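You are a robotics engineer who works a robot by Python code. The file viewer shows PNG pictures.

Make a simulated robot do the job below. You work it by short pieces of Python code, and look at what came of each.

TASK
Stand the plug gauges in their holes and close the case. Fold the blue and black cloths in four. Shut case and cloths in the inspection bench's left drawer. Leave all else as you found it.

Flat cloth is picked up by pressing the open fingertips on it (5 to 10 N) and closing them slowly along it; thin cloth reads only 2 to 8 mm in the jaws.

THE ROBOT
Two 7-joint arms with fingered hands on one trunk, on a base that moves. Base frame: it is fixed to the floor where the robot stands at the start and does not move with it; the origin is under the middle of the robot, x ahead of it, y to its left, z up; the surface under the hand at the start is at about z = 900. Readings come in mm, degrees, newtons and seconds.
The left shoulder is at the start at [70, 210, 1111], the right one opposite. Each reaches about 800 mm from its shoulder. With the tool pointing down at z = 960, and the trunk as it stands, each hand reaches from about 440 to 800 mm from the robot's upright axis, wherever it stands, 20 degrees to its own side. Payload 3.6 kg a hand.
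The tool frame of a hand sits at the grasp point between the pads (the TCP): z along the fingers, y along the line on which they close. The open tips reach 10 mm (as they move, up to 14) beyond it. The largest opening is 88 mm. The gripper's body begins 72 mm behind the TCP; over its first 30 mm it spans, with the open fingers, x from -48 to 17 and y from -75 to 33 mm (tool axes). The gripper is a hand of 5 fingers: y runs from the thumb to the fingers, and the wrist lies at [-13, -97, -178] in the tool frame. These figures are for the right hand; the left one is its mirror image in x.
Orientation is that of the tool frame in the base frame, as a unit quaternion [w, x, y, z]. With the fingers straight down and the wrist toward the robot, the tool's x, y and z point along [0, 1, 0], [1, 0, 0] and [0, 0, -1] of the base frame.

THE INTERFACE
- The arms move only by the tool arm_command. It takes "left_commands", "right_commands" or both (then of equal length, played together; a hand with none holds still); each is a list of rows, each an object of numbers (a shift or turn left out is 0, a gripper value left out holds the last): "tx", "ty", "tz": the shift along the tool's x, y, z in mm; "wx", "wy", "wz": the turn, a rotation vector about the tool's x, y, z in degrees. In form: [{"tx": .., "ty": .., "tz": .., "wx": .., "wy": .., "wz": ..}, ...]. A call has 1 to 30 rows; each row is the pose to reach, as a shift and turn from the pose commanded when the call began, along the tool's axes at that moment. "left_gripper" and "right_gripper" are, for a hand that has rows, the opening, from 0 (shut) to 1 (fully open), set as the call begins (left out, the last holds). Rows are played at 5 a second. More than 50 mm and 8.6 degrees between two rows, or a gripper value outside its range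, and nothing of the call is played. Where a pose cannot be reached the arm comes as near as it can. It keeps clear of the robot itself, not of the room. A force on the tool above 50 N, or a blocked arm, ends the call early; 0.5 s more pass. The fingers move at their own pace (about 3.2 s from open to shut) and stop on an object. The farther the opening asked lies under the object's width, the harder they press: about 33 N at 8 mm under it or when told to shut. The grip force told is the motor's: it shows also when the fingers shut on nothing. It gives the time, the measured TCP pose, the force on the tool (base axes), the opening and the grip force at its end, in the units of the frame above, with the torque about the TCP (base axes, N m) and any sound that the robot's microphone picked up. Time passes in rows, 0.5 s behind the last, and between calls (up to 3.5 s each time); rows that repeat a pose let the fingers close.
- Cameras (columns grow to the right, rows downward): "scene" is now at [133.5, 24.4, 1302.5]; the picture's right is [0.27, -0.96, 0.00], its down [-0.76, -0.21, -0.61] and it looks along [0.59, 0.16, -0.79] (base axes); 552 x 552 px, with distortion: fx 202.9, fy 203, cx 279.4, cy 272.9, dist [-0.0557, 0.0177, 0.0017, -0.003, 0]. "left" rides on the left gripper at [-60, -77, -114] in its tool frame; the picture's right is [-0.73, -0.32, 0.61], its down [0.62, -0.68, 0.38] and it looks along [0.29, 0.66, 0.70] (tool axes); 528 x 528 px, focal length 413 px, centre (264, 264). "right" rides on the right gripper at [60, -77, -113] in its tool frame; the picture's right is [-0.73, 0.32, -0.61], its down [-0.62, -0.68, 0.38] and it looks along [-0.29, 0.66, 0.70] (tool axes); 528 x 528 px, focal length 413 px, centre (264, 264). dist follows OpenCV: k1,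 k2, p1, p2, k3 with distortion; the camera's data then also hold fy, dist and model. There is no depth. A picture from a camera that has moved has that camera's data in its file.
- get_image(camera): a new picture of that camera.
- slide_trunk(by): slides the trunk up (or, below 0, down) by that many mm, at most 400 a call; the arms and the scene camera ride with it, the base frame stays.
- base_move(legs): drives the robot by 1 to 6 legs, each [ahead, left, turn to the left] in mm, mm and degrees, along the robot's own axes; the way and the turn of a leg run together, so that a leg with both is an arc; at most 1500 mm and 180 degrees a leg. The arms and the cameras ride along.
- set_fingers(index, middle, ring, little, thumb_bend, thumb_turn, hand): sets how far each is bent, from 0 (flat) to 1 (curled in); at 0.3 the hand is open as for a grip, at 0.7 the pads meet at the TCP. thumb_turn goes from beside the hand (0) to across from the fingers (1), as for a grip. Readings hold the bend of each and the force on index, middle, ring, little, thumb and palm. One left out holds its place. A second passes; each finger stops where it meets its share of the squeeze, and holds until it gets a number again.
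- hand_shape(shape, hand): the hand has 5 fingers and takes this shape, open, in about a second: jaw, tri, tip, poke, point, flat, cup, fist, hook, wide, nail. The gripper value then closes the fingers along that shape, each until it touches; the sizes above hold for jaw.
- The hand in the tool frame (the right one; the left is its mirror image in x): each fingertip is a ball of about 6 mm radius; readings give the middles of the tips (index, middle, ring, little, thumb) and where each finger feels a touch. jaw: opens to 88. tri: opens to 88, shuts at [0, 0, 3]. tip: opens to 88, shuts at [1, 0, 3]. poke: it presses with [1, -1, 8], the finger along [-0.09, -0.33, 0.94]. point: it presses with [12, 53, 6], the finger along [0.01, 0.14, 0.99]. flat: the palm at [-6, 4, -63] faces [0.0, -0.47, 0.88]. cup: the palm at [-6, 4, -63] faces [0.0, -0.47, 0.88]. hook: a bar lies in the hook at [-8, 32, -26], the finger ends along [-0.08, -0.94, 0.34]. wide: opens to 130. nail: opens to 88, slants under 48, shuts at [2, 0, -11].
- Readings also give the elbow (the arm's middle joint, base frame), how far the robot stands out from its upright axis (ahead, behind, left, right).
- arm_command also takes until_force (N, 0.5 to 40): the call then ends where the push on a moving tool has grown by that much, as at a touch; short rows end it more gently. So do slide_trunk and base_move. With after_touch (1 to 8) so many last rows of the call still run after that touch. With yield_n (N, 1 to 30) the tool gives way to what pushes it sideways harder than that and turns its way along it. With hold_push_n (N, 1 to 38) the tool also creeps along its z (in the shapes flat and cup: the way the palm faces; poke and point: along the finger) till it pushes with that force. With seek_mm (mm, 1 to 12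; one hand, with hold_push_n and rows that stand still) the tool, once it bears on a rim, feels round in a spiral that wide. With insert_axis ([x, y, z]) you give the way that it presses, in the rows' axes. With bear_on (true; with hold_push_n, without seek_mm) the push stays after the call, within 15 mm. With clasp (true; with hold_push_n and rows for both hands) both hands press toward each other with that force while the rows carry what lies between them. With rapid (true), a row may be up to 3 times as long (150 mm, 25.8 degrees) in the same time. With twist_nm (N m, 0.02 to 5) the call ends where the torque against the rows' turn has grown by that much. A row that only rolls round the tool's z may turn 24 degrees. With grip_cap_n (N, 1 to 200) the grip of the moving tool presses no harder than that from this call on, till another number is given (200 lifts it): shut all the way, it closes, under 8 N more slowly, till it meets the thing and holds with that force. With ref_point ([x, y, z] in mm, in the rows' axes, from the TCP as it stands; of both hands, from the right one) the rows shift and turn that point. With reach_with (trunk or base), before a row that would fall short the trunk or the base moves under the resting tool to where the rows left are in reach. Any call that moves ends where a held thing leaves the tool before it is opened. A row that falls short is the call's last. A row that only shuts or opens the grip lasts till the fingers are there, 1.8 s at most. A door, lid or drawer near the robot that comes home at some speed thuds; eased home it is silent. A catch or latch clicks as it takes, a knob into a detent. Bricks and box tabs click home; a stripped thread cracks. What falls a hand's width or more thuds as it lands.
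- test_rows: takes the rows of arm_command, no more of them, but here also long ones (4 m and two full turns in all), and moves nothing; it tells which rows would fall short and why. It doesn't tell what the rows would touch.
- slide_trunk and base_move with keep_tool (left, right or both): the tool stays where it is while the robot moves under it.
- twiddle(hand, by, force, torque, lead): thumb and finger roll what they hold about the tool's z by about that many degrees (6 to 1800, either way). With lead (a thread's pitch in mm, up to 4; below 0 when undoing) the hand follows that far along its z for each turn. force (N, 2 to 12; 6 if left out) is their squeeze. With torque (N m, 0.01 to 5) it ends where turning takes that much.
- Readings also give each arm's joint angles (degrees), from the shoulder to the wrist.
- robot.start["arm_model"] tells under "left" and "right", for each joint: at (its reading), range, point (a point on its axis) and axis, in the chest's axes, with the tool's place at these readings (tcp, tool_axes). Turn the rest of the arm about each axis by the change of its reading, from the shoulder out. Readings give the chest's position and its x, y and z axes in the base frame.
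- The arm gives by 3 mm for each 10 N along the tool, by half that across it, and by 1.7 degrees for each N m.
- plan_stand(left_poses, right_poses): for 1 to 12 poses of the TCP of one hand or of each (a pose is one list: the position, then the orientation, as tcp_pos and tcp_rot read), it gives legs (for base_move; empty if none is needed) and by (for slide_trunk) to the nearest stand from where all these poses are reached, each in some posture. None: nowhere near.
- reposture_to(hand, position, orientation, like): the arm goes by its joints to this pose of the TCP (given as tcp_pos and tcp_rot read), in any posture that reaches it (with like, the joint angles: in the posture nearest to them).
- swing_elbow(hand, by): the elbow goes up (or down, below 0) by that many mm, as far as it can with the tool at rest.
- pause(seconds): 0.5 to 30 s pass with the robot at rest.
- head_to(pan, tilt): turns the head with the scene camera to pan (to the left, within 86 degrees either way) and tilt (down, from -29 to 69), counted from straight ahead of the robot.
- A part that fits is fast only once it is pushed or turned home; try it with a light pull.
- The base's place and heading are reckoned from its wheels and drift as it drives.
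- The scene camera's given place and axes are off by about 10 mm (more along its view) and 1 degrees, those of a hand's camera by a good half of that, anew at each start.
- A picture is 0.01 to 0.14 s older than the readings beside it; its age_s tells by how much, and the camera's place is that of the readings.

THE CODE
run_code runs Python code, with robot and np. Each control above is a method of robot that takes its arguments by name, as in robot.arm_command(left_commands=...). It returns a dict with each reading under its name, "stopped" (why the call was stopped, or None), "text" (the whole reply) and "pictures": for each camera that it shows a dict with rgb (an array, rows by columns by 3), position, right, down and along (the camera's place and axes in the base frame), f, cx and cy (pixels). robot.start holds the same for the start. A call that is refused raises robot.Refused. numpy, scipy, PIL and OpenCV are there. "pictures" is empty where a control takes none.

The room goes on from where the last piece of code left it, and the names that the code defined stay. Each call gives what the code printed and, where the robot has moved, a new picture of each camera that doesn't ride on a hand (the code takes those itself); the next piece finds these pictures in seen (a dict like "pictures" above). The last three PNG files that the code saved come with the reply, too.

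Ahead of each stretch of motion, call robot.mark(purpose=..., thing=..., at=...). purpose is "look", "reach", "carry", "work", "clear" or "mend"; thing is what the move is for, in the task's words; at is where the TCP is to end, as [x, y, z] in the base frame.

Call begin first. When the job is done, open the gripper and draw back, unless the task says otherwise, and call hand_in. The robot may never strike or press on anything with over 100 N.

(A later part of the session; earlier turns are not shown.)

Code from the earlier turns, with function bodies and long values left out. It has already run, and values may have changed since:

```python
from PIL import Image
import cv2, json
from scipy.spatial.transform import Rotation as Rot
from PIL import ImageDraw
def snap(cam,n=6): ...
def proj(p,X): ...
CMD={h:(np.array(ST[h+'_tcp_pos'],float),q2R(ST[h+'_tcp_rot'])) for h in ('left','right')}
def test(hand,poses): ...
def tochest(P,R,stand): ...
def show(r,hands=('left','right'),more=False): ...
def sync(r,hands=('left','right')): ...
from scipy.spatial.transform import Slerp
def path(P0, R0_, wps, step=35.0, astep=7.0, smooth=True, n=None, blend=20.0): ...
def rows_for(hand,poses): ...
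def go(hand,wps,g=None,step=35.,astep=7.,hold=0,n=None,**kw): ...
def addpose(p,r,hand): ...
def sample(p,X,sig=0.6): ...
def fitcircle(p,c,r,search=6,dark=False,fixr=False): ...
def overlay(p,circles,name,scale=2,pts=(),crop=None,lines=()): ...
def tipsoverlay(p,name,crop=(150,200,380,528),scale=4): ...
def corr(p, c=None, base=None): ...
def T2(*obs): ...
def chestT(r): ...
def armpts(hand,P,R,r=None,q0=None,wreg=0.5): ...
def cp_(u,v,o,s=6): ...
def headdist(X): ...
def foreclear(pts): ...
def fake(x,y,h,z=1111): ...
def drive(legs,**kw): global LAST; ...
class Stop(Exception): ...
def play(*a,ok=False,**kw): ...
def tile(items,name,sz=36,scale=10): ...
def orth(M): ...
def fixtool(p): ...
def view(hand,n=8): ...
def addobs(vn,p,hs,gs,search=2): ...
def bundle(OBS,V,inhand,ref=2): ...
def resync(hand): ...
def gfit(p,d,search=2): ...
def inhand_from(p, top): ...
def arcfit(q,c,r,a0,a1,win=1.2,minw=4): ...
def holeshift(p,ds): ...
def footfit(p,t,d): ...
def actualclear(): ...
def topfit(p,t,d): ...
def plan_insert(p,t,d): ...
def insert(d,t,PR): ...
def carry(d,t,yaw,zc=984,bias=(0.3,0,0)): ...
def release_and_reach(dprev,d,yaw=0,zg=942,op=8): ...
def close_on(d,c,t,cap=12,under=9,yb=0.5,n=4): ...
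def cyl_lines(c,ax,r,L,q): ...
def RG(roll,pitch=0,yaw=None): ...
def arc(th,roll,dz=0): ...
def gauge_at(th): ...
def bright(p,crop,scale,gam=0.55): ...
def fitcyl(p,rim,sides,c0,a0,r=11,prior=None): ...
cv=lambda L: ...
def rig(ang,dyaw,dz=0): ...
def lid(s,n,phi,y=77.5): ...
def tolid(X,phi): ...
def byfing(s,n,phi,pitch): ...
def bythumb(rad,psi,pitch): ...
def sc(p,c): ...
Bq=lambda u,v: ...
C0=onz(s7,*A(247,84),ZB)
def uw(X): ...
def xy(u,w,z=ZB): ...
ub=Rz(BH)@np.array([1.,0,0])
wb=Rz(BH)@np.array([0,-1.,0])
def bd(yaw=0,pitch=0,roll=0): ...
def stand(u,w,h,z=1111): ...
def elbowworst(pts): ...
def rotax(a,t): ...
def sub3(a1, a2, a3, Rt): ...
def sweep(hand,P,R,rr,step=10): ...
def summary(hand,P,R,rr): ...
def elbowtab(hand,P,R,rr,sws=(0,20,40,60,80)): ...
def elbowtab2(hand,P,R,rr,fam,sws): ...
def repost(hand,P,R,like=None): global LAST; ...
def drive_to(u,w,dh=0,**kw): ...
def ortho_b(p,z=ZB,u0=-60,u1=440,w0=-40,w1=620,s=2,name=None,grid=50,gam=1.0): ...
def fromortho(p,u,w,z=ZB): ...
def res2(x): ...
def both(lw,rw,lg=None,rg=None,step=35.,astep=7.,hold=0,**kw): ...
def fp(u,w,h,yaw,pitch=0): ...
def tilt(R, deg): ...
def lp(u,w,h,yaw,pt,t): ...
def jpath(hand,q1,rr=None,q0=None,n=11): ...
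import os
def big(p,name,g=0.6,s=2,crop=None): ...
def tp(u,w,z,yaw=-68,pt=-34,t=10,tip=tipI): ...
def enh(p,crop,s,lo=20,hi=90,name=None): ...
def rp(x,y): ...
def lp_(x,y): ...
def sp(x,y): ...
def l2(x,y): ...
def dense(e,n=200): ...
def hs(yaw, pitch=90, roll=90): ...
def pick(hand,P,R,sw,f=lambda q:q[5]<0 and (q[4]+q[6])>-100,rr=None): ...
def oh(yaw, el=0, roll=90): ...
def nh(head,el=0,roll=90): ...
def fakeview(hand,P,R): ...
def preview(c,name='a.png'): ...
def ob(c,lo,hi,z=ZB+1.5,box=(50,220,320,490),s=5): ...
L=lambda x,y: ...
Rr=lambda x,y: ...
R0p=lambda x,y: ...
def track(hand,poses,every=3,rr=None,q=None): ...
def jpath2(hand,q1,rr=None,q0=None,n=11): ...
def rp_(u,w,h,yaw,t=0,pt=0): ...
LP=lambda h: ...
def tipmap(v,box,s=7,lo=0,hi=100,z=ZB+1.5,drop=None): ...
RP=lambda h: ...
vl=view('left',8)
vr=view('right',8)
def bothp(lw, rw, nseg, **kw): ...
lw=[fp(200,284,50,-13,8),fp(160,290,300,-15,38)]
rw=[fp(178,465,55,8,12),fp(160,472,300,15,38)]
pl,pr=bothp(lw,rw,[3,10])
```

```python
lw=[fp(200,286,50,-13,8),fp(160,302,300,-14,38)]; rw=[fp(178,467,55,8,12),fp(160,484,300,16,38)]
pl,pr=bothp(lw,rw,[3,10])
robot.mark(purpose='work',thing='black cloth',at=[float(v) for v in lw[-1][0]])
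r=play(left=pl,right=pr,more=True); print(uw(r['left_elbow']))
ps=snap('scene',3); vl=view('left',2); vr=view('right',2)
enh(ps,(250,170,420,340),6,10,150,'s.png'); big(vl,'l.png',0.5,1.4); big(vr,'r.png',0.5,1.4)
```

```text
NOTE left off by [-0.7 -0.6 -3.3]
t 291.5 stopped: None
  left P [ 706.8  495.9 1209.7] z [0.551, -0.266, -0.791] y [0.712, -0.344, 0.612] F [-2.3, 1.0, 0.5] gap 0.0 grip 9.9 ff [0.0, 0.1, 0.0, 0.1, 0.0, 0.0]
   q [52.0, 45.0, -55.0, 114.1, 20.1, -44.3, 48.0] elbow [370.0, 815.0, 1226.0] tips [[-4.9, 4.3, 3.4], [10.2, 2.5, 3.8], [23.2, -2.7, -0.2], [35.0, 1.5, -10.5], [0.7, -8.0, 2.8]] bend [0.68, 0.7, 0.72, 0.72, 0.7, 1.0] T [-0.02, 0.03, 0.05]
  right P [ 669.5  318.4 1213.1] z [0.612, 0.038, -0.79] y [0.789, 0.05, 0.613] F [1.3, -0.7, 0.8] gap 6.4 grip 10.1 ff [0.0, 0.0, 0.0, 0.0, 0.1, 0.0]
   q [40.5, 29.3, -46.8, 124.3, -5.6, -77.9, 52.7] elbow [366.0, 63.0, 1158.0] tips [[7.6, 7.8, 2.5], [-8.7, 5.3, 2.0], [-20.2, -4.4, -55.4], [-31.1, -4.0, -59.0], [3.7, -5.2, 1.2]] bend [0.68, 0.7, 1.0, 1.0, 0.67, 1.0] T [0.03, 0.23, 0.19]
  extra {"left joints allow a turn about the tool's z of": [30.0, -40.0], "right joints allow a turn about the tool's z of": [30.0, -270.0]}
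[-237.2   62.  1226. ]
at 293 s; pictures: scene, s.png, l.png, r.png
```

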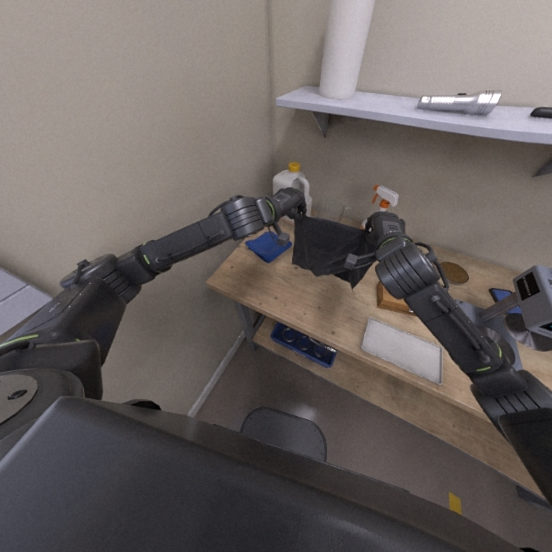

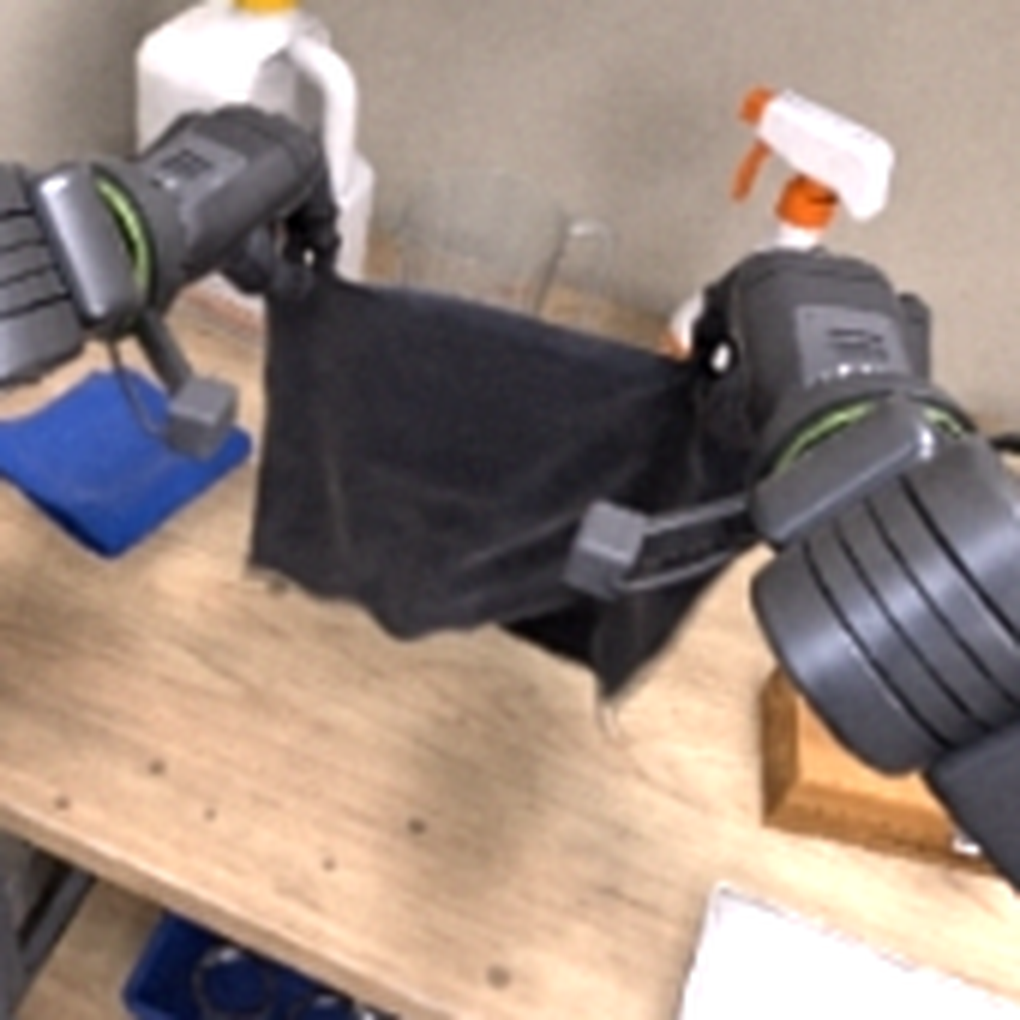

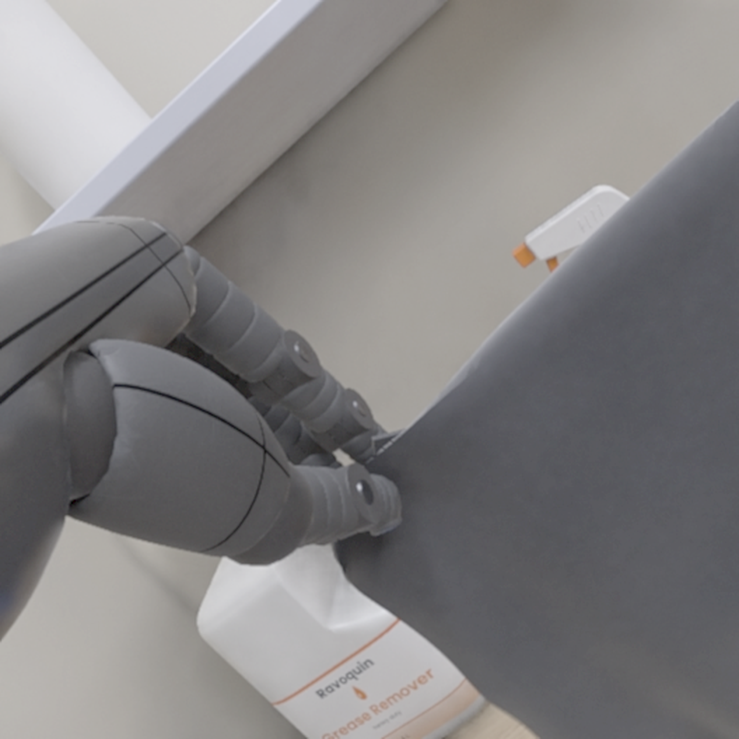

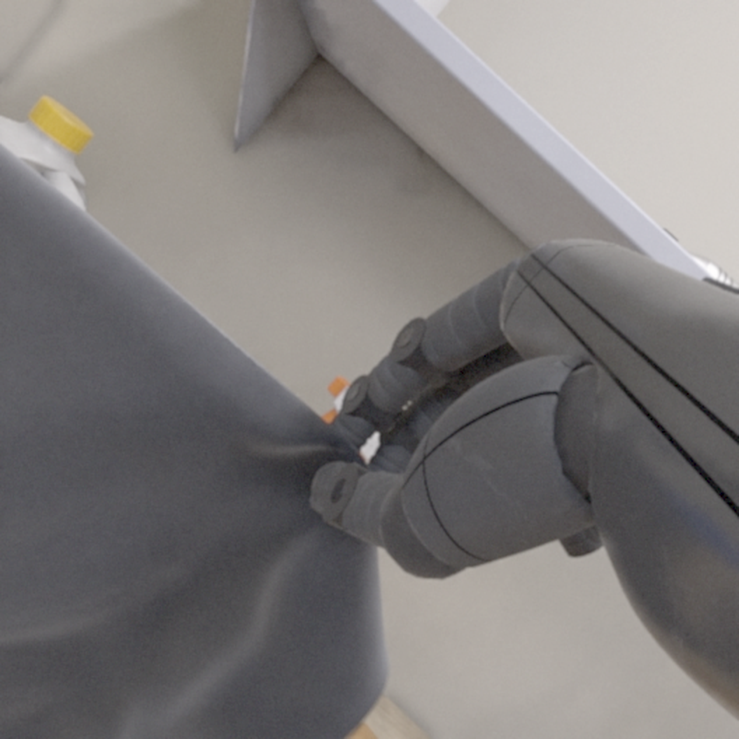

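```python
ps=snap('scene',16); cs=corr(ps)
enh(ps,(280,200,390,305),10,15,90,'s.png')
# view on the vertical plane of the hang
def vplane(c,u=160,w0=230,w1=580,z0=905,z1=1250,s=3,lo=15,hi=100):
    ws=w0+(np.arange(int((w1-w0)*s))+.5)/s; zs=z1-(np.arange(int((z1-z0)*s))+.5)/s
    Z,W=np.meshgrid(zs,ws,indexing='ij'); Pw=C0[None,:]+u*ub+W.reshape(-1,1)*wb; Pw[:,2]=Z.ravel()
    uv=proj(c,Pw)-0.5
    im=cv2.remap(np.asarray(c['rgb']),uv[:,0].reshape(Z.shape).astype(np.float32),uv[:,1].reshape(Z.shape).astype(np.float32),cv2.INTER_CUBIC)
    I=Image.fromarray((np.clip((im.astype(float)-lo)/(hi-lo),0,1)*255).astype(np.uint8)); d=ImageDraw.Draw(I,'RGBA')
    for z in range(950,z1,50): d.line([(0,(z1-z)*s),(I.width,(z1-z)*s)],fill=(255,255,0,90)); d.text((2,(z1-z)*s),str(z),fill=(255,0,0,255))
    for w in range(250,w1,50): d.line([((w-w0)*s,0),((w-w0)*s,I.height)],fill=(255,255,0,90)); d.text(((w-w0)*s,2),str(w),fill=(255,0,0,255))
    return I
vplane(cs).save('a.png')
```

```text
at 294 s; pictures: s.png, a.png
```

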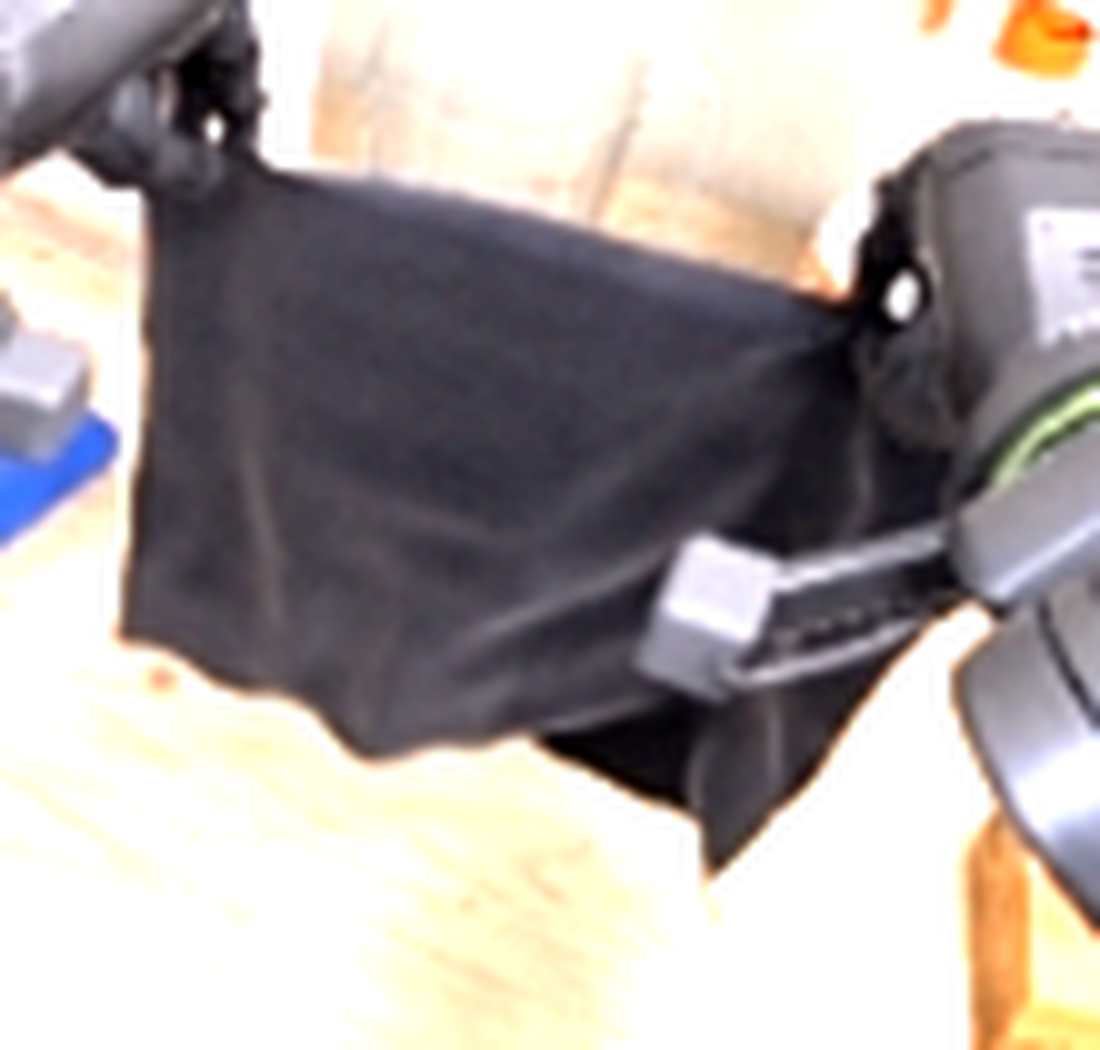

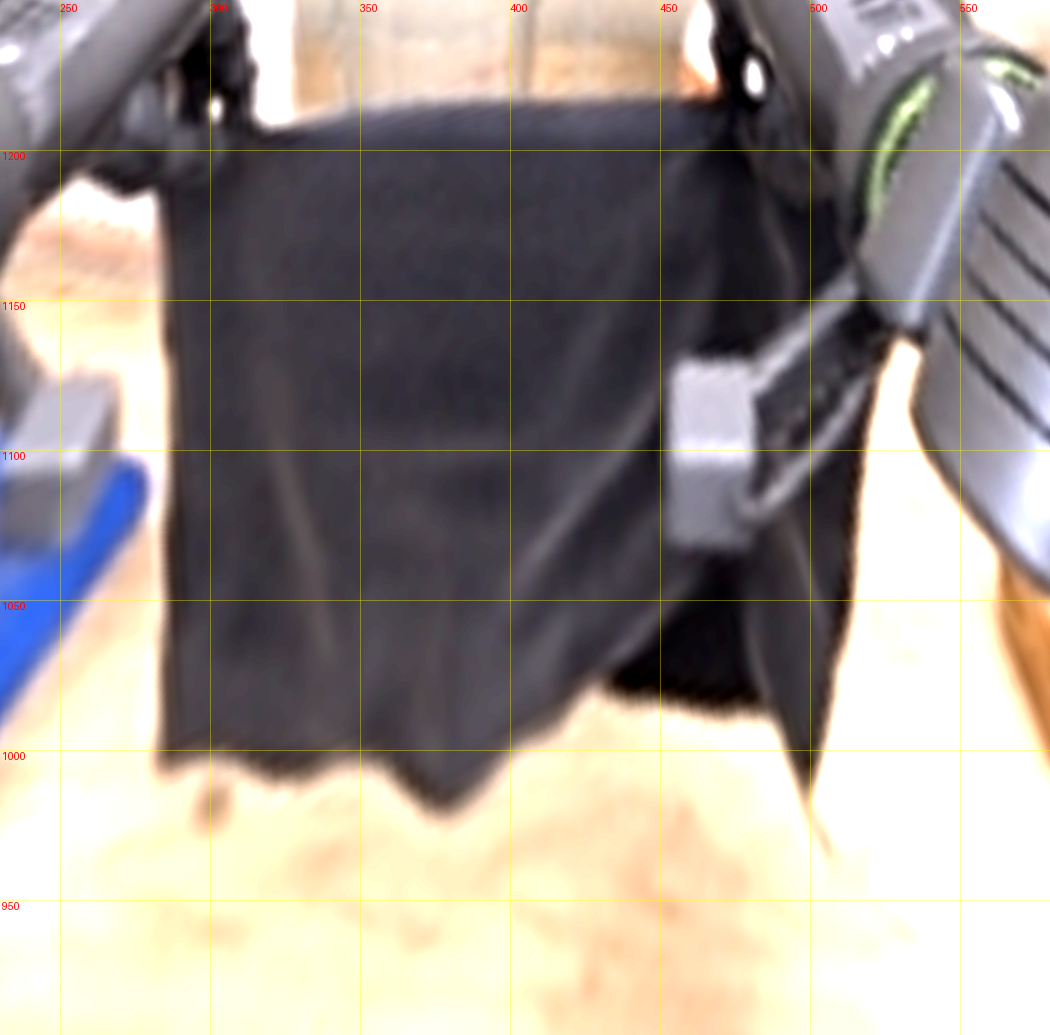

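```python
lw=[fp(238,282,232,-14,32),fp(195,278,188,-14,28),fp(108,278,108,-14,22)]; rw=[fp(238,463,232,16,32),fp(195,460,188,16,28),fp(108,460,108,16,22)]
pl,pr=bothp(lw,rw,[7,4,8])
print(test('left',pl)); print(test('right',pr)); track('left',pl,5); 
robot.mark(purpose='work',thing='black cloth',at=[float(v) for v in lw[-1][0]])
r=play(left=pl,right=pr,more=True); print(uw(r['left_elbow']))
ps=snap('scene',8); vl=view('left',4); vr=view('right',4)
enh(ps,(270,230,400,335),8,10,130,'s.png')
I=Image.new('RGB',(1584,792)); I.paste(big(vl,'t.png',0.5,1.5),(0,0)); I.paste(big(vr,'t.png',0.5,1.5),(792,0)); os.remove('t.png'); I.save('c.png')
ob(corr(ps),10,130,box=(60,320,190,560),s=3).save('a.png')
```

```text
every row is in reach
left fingertips at the last pose, as now bent (base frame): [[665.0, 524.0, 1016.0], [670.0, 538.0, 1015.0], [670.0, 552.0, 1017.0], [674.0, 563.0, 1028.0], [656.0, 533.0, 1012.0]]
every row is in reach
right fingertips at the last pose, as now bent (base frame): [[631.0, 360.0, 1021.0], [629.0, 345.0, 1021.0], [600.0, 330.0, 1071.0], [599.0, 320.0, 1075.0], [619.0, 356.0, 1018.0]]
0 [ 166.  301. 1208.] [53, 45, -56, 112, 22, -42, 47] err 0.0 m 32 elb [-233.   63. 1228.]
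5 [ 221.  286. 1160.] [57, 38, -61, 93, 28, -34, 39] err 0.0 m 47 elb [-202.   86. 1229.]
10 [ 200.  278. 1106.] [53, 40, -63, 94, 28, -34, 39] err 0.0 m 47 elb [-217.   82. 1215.]
15 [ 146.  278. 1056.] [44, 44, -61, 102, 22, -36, 43] err 0.0 m 42 elb [-255.   70. 1195.]
19 [ 108.  278. 1021.] [37, 47, -61, 106, 17, -36, 45] err 0.0 m 38 elb [-282.   65. 1184.]
t 299.3 stopped: None
  left P [ 660.9  531.1 1018.3] z [0.332, -0.161, -0.929] y [0.834, -0.411, 0.369] F [-0.9, 0.4, 1.0] gap 0.0 grip 9.6 ff [0.0, 0.0, 0.1, 0.1, 0.1, 0.0]
   q [37.8, 47.1, -61.9, 105.9, 16.4, -36.5, 46.1] elbow [326.0, 823.0, 1185.0] tips [[-4.9, 4.3, 3.4], [10.2, 2.5, 3.8], [23.2, -2.7, -0.2], [35.0, 1.5, -10.5], [0.7, -8.0, 2.8]] bend [0.68, 0.7, 0.72, 0.72, 0.7, 1.0] T [-0.02, 0.07, 0.02]
  right P [ 623.2  352.6 1021.3] z [0.372, 0.02, -0.928] y [0.926, 0.059, 0.372] F [0.9, -1.1, 1.0] gap 6.4 grip 10.3 ff [0.0, 0.0, 0.0, 0.0, 0.1, 0.0]
   q [26.1, 25.3, -56.1, 111.9, -13.5, -71.2, 60.2] elbow [311.0, 86.0, 1106.0] tips [[7.6, 7.8, 2.5], [-8.7, 5.3, 2.0], [-20.2, -4.4, -55.4], [-31.1, -4.0, -59.0], [3.7, -5.2, 1.2]] bend [0.68, 0.7, 1.0, 1.0, 0.67, 1.0] T [0.12, 0.2, 0.21]
  extra {"left joints allow a turn about the tool's z of": [30.0, -70.0], "right joints allow a turn about the tool's z of": [40.0, -270.0]}
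[-281.9   63.5 1185. ]
at 299 s; pictures: scene, s.png, c.png, a.png
```

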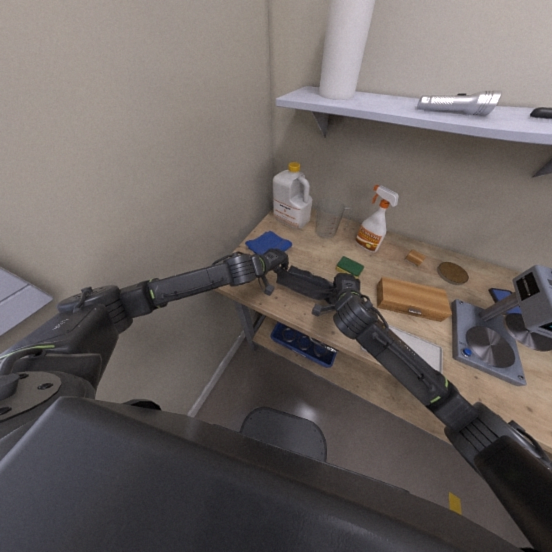

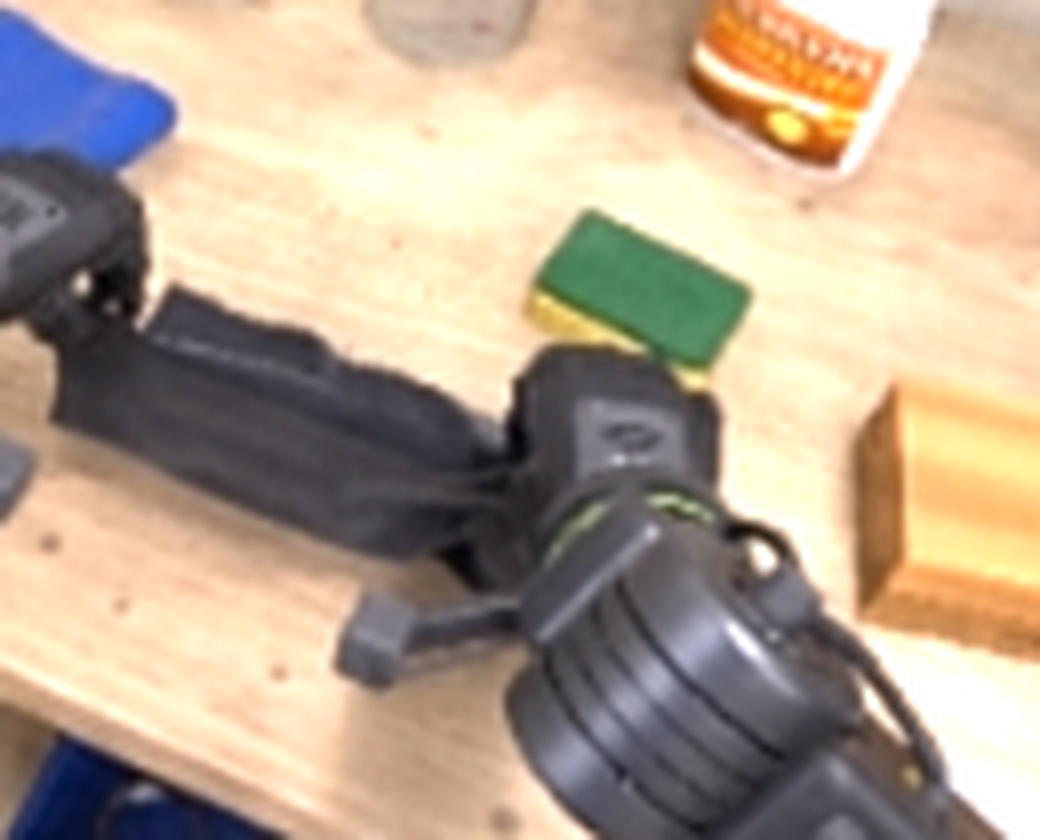

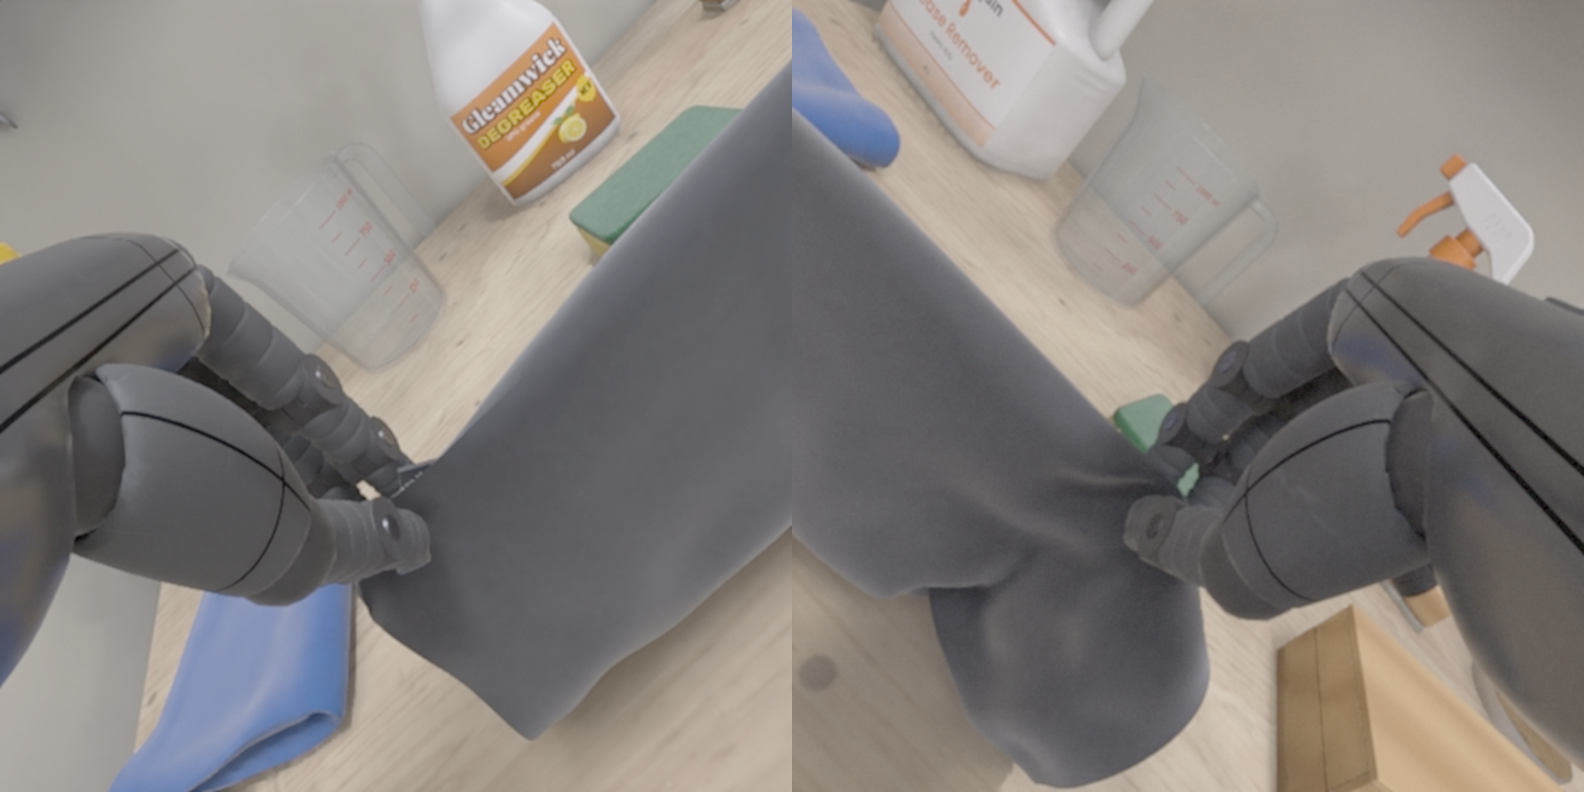

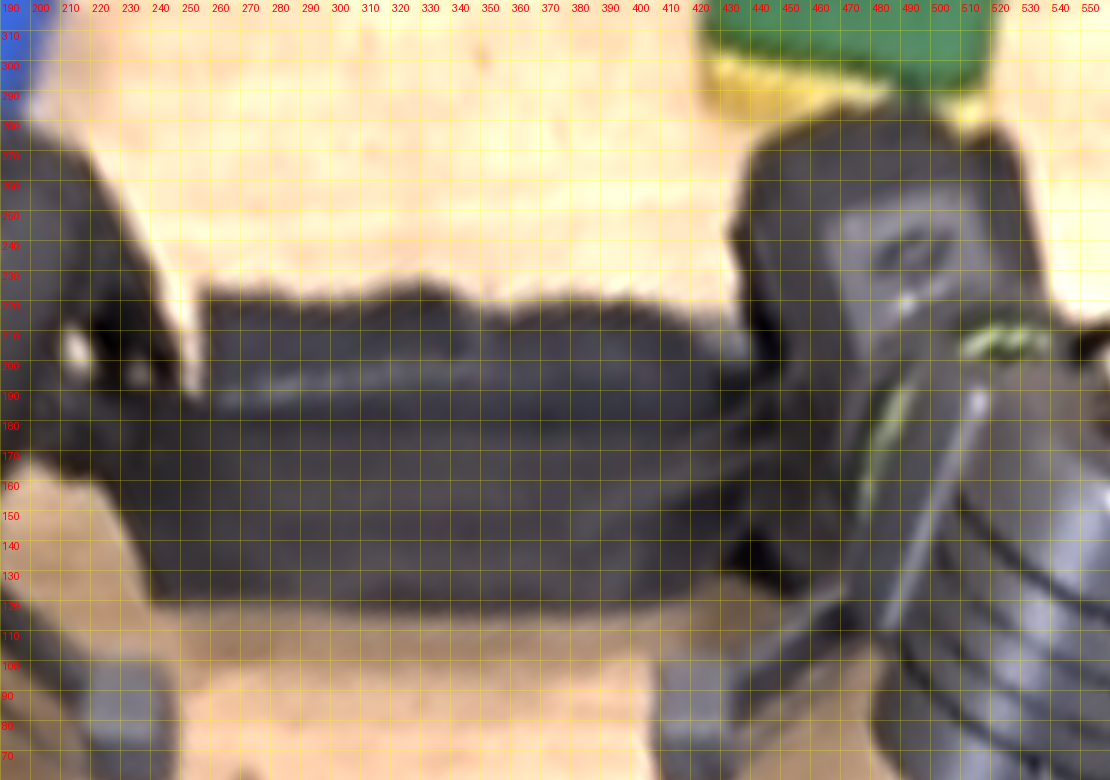

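```python
lw=[fp(55,282,58,-14,26),fp(10,286,14,-14,30)]; rw=[fp(55,465,56,16,26),fp(10,470,12,16,30)]
pl,pr=bothp(lw,rw,[4,4])
print(test('left',pl)); print(test('right',pr)); track('left',pl,4); track('right',pr,4)
```

```text
every row is in reach
left fingertips at the last pose, as now bent (base frame): [[567.0, 536.0, 923.0], [572.0, 551.0, 922.0], [572.0, 565.0, 923.0], [575.0, 577.0, 933.0], [559.0, 546.0, 918.0]]
every row is in reach
right fingertips at the last pose, as now bent (base frame): [[533.0, 371.0, 927.0], [531.0, 356.0, 926.0], [496.0, 341.0, 971.0], [494.0, 331.0, 974.0], [521.0, 367.0, 922.0]]
0 [ 101.  278. 1015.] [36, 47, -61, 106, 14, -35, 47] err 0.0 m 38 elb [-288.   64. 1182.]
4 [ 49. 282. 966.] [17, 48, -53, 109, -6, -28, 56] err 0.0 m 35 elb [-347.   74. 1149.]
8 [ 10. 286. 927.] [1, 43, -42, 107, -24, -19, 61] err 0.0 m 37 elb [-401.  100. 1121.]
0 [ 101.  461. 1014.] [22, 23, -53, 112, -16, -69, 57] err 0.0 m 12 elb [-159.  782. 1092.]
4 [ 49. 466. 964.] [1, 17, -45, 111, -35, -56, 56] err 0.0 m 25 elb [-257.  773. 1058.]
8 [ 10. 470. 925.] [-8, 15, -44, 108, -52, -47, 66] err 0.0 m 34 elb [-310.  775. 1056.]
at 299 s; pictures: scene
```

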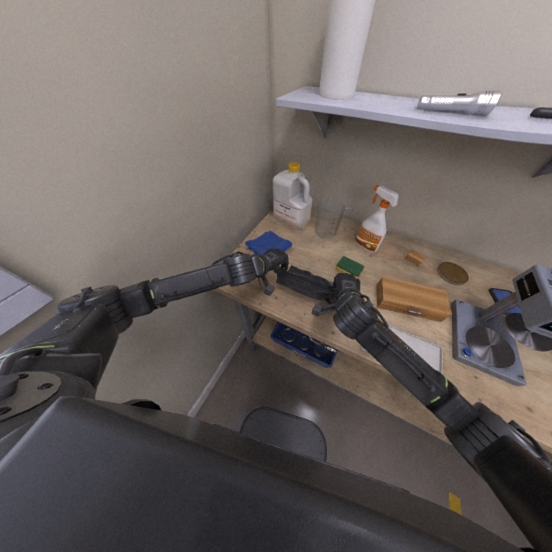

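```python
r=play(left=pl,right=pr,more=True); print(uw(r['left_elbow']))
ps=snap('scene',8); vl=view('left',4); vr=view('right',4)
I=Image.new('RGB',(1584,792)); I.paste(big(vl,'t.png',0.5,1.5),(0,0)); I.paste(big(vr,'t.png',0.5,1.5),(792,0)); os.remove('t.png'); I.save('c.png')
ob(corr(ps),10,130,box=(-60,300,190,560),s=3).save('a.png')
```

```text
NOTE left off by [-0.3  0.1 -3.3]
t 301.7 stopped: None
  left P [563.9 543.9 923.7] z [0.446, -0.219, -0.868] y [0.779, -0.382, 0.497] F [-2.0, 0.1, 1.5] gap 0.0 grip 9.5 ff [0.0, 0.0, 0.0, 0.1, 0.0, 0.0]
   q [0.7, 42.9, -42.2, 106.6, -23.6, -19.5, 60.7] elbow [200.0, 811.0, 1119.0] tips [[-4.9, 4.3, 3.4], [10.2, 2.5, 3.8], [23.2, -2.7, -0.2], [35.0, 1.5, -10.5], [0.7, -8.0, 2.8]] bend [0.68, 0.7, 0.72, 0.72, 0.7, 1.0] T [0.01, 0.08, 0.07]
  right P [525.4 363.9 925.1] z [0.498, 0.027, -0.867] y [0.865, 0.053, 0.499] F [1.3, -0.7, 0.9] gap 6.4 grip 10.3 ff [0.1, 0.0, 0.0, 0.0, 0.0, 0.0]
   q [7.7, 26.4, -64.6, 107.9, -47.5, -62.6, 80.9] elbow [221.0, 83.0, 1074.0] tips [[7.6, 7.8, 2.5], [-8.7, 5.3, 2.0], [-20.2, -4.4, -55.4], [-31.1, -4.0, -59.0], [3.7, -5.2, 1.2]] bend [0.68, 0.7, 1.0, 1.0, 0.67, 1.0] T [0.09, 0.21, 0.24]
  extra {"left joints allow a turn about the tool's z of": [270.0, -90.0], "right joints allow a turn about the tool's z of": [60.0, -120.0]}
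[-402.5  101.8 1119. ]
at 302 s; pictures: scene, c.png, a.png
```

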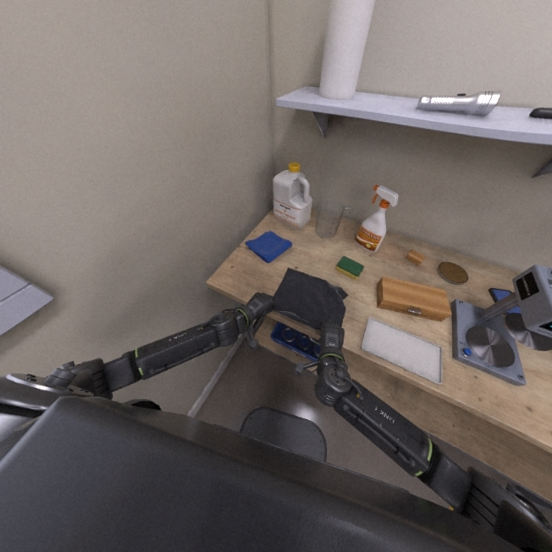

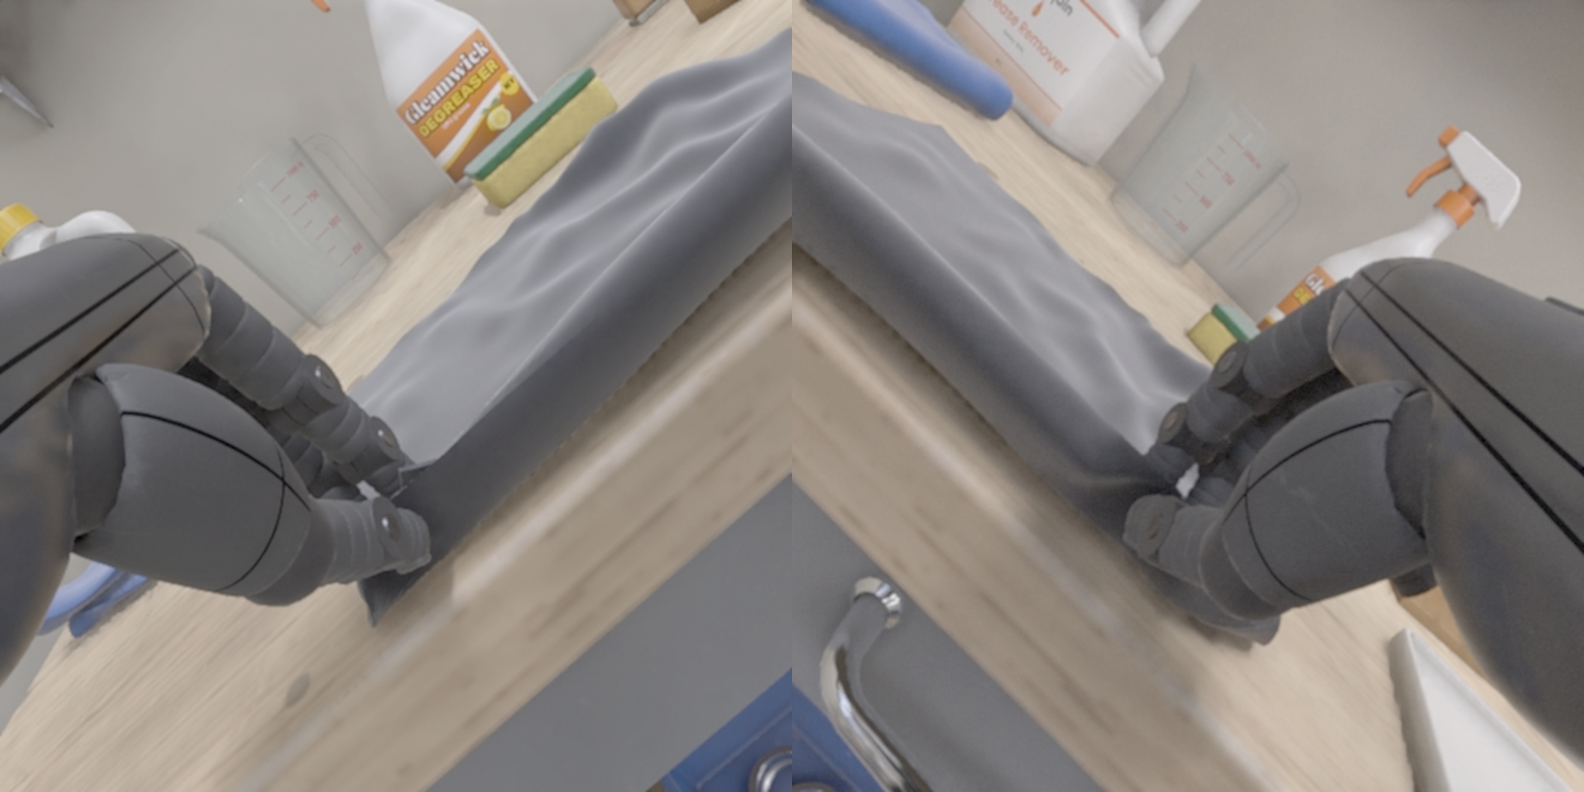

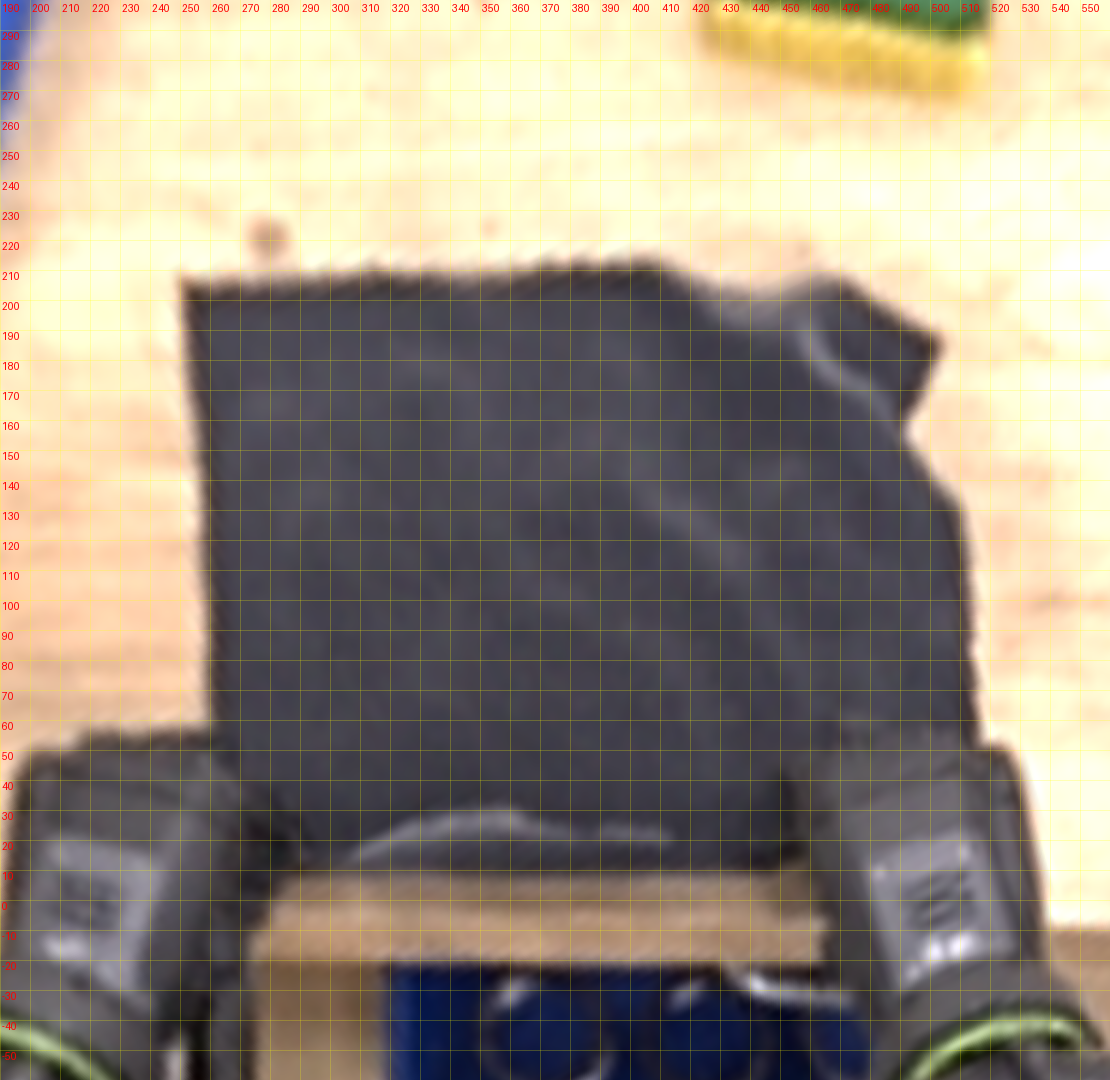

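```python
robot.mark(purpose='clear',thing='black cloth',at=[float(v) for v in xy(60,286,1000)])
r=play(left=[fp(9,286,14+min(i*4,14),-14,30) for i in range(1,6)],right=[fp(9,470,12+min(i*4,14),16,30) for i in range(1,6)],lg=34/88,rg=34/88)
lw=[fp(8,284,60,-12,24),fp(70,278,90,-6,10)]; rw=[fp(8,473,58,14,24),fp(70,482,90,10,12)]
pl,pr=bothp(lw,rw,[2,4])
r=play(left=pl,right=pr); print(uw(r['left_elbow']))
ps=snap('scene',8); vl=view('left',8); vr=view('right',8)
I=Image.new('RGB',(1584,792)); I.paste(big(vl,'t.png',0.5,1.5),(0,0)); I.paste(big(vr,'t.png',0.5,1.5),(792,0)); os.remove('t.png'); I.save('c.png')
ob(corr(ps),10,130,box=(-60,300,190,560),s=3).save('a.png')
```

```text
NOTE left off by [-0.8  0.3 -3.3]
t 302.9 stopped: None
  left P [562.5 544.3 937.7] z [0.446, -0.218, -0.868] y [0.78, -0.381, 0.497] F [-2.2, 0.6, 0.8] gap 35.4 grip 0.0 ff [0.0, 0.1, 0.1, 0.0, 0.0, 0.0]
  right P [524.1 364.  939.4] z [0.498, 0.027, -0.867] y [0.865, 0.053, 0.499] F [0.8, -1.0, 0.4] gap 33.1 grip 0.1 ff [0.1, 0.1, 0.1, 0.1, 0.1, 0.1]
  extra {"left joints allow a turn about the tool's z of": [270.0, -100.0], "right joints allow a turn about the tool's z of": [60.0, -120.0]}
  NOTE left off by [-0.5  0.  -3. ]
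t 305.3 stopped: None
  left P [ 624.1  539.  1000. ] z [0.161, -0.048, -0.986] y [0.938, -0.304, 0.168] F [-0.6, -0.1, 0.2] gap 35.4 grip 0.0 ff [0.0, 0.0, 0.0, 0.0, 0.0, 0.0]
  right P [ 580.7  339.7 1003.7] z [0.205, -0.015, -0.979] y [0.978, -0.035, 0.206] F [0.8, -1.1, -0.3] gap 33.4 grip 0.1 ff [0.0, 0.0, 0.1, 0.0, 0.0, 0.0]
  extra {"left joints allow a turn about the tool's z of": [200.0, -30.0], "right joints allow a turn about the tool's z of": [20.0, -260.0]}
[-286.6   74.7 1169. ]
at 305 s; pictures: scene, c.png, a.png
```

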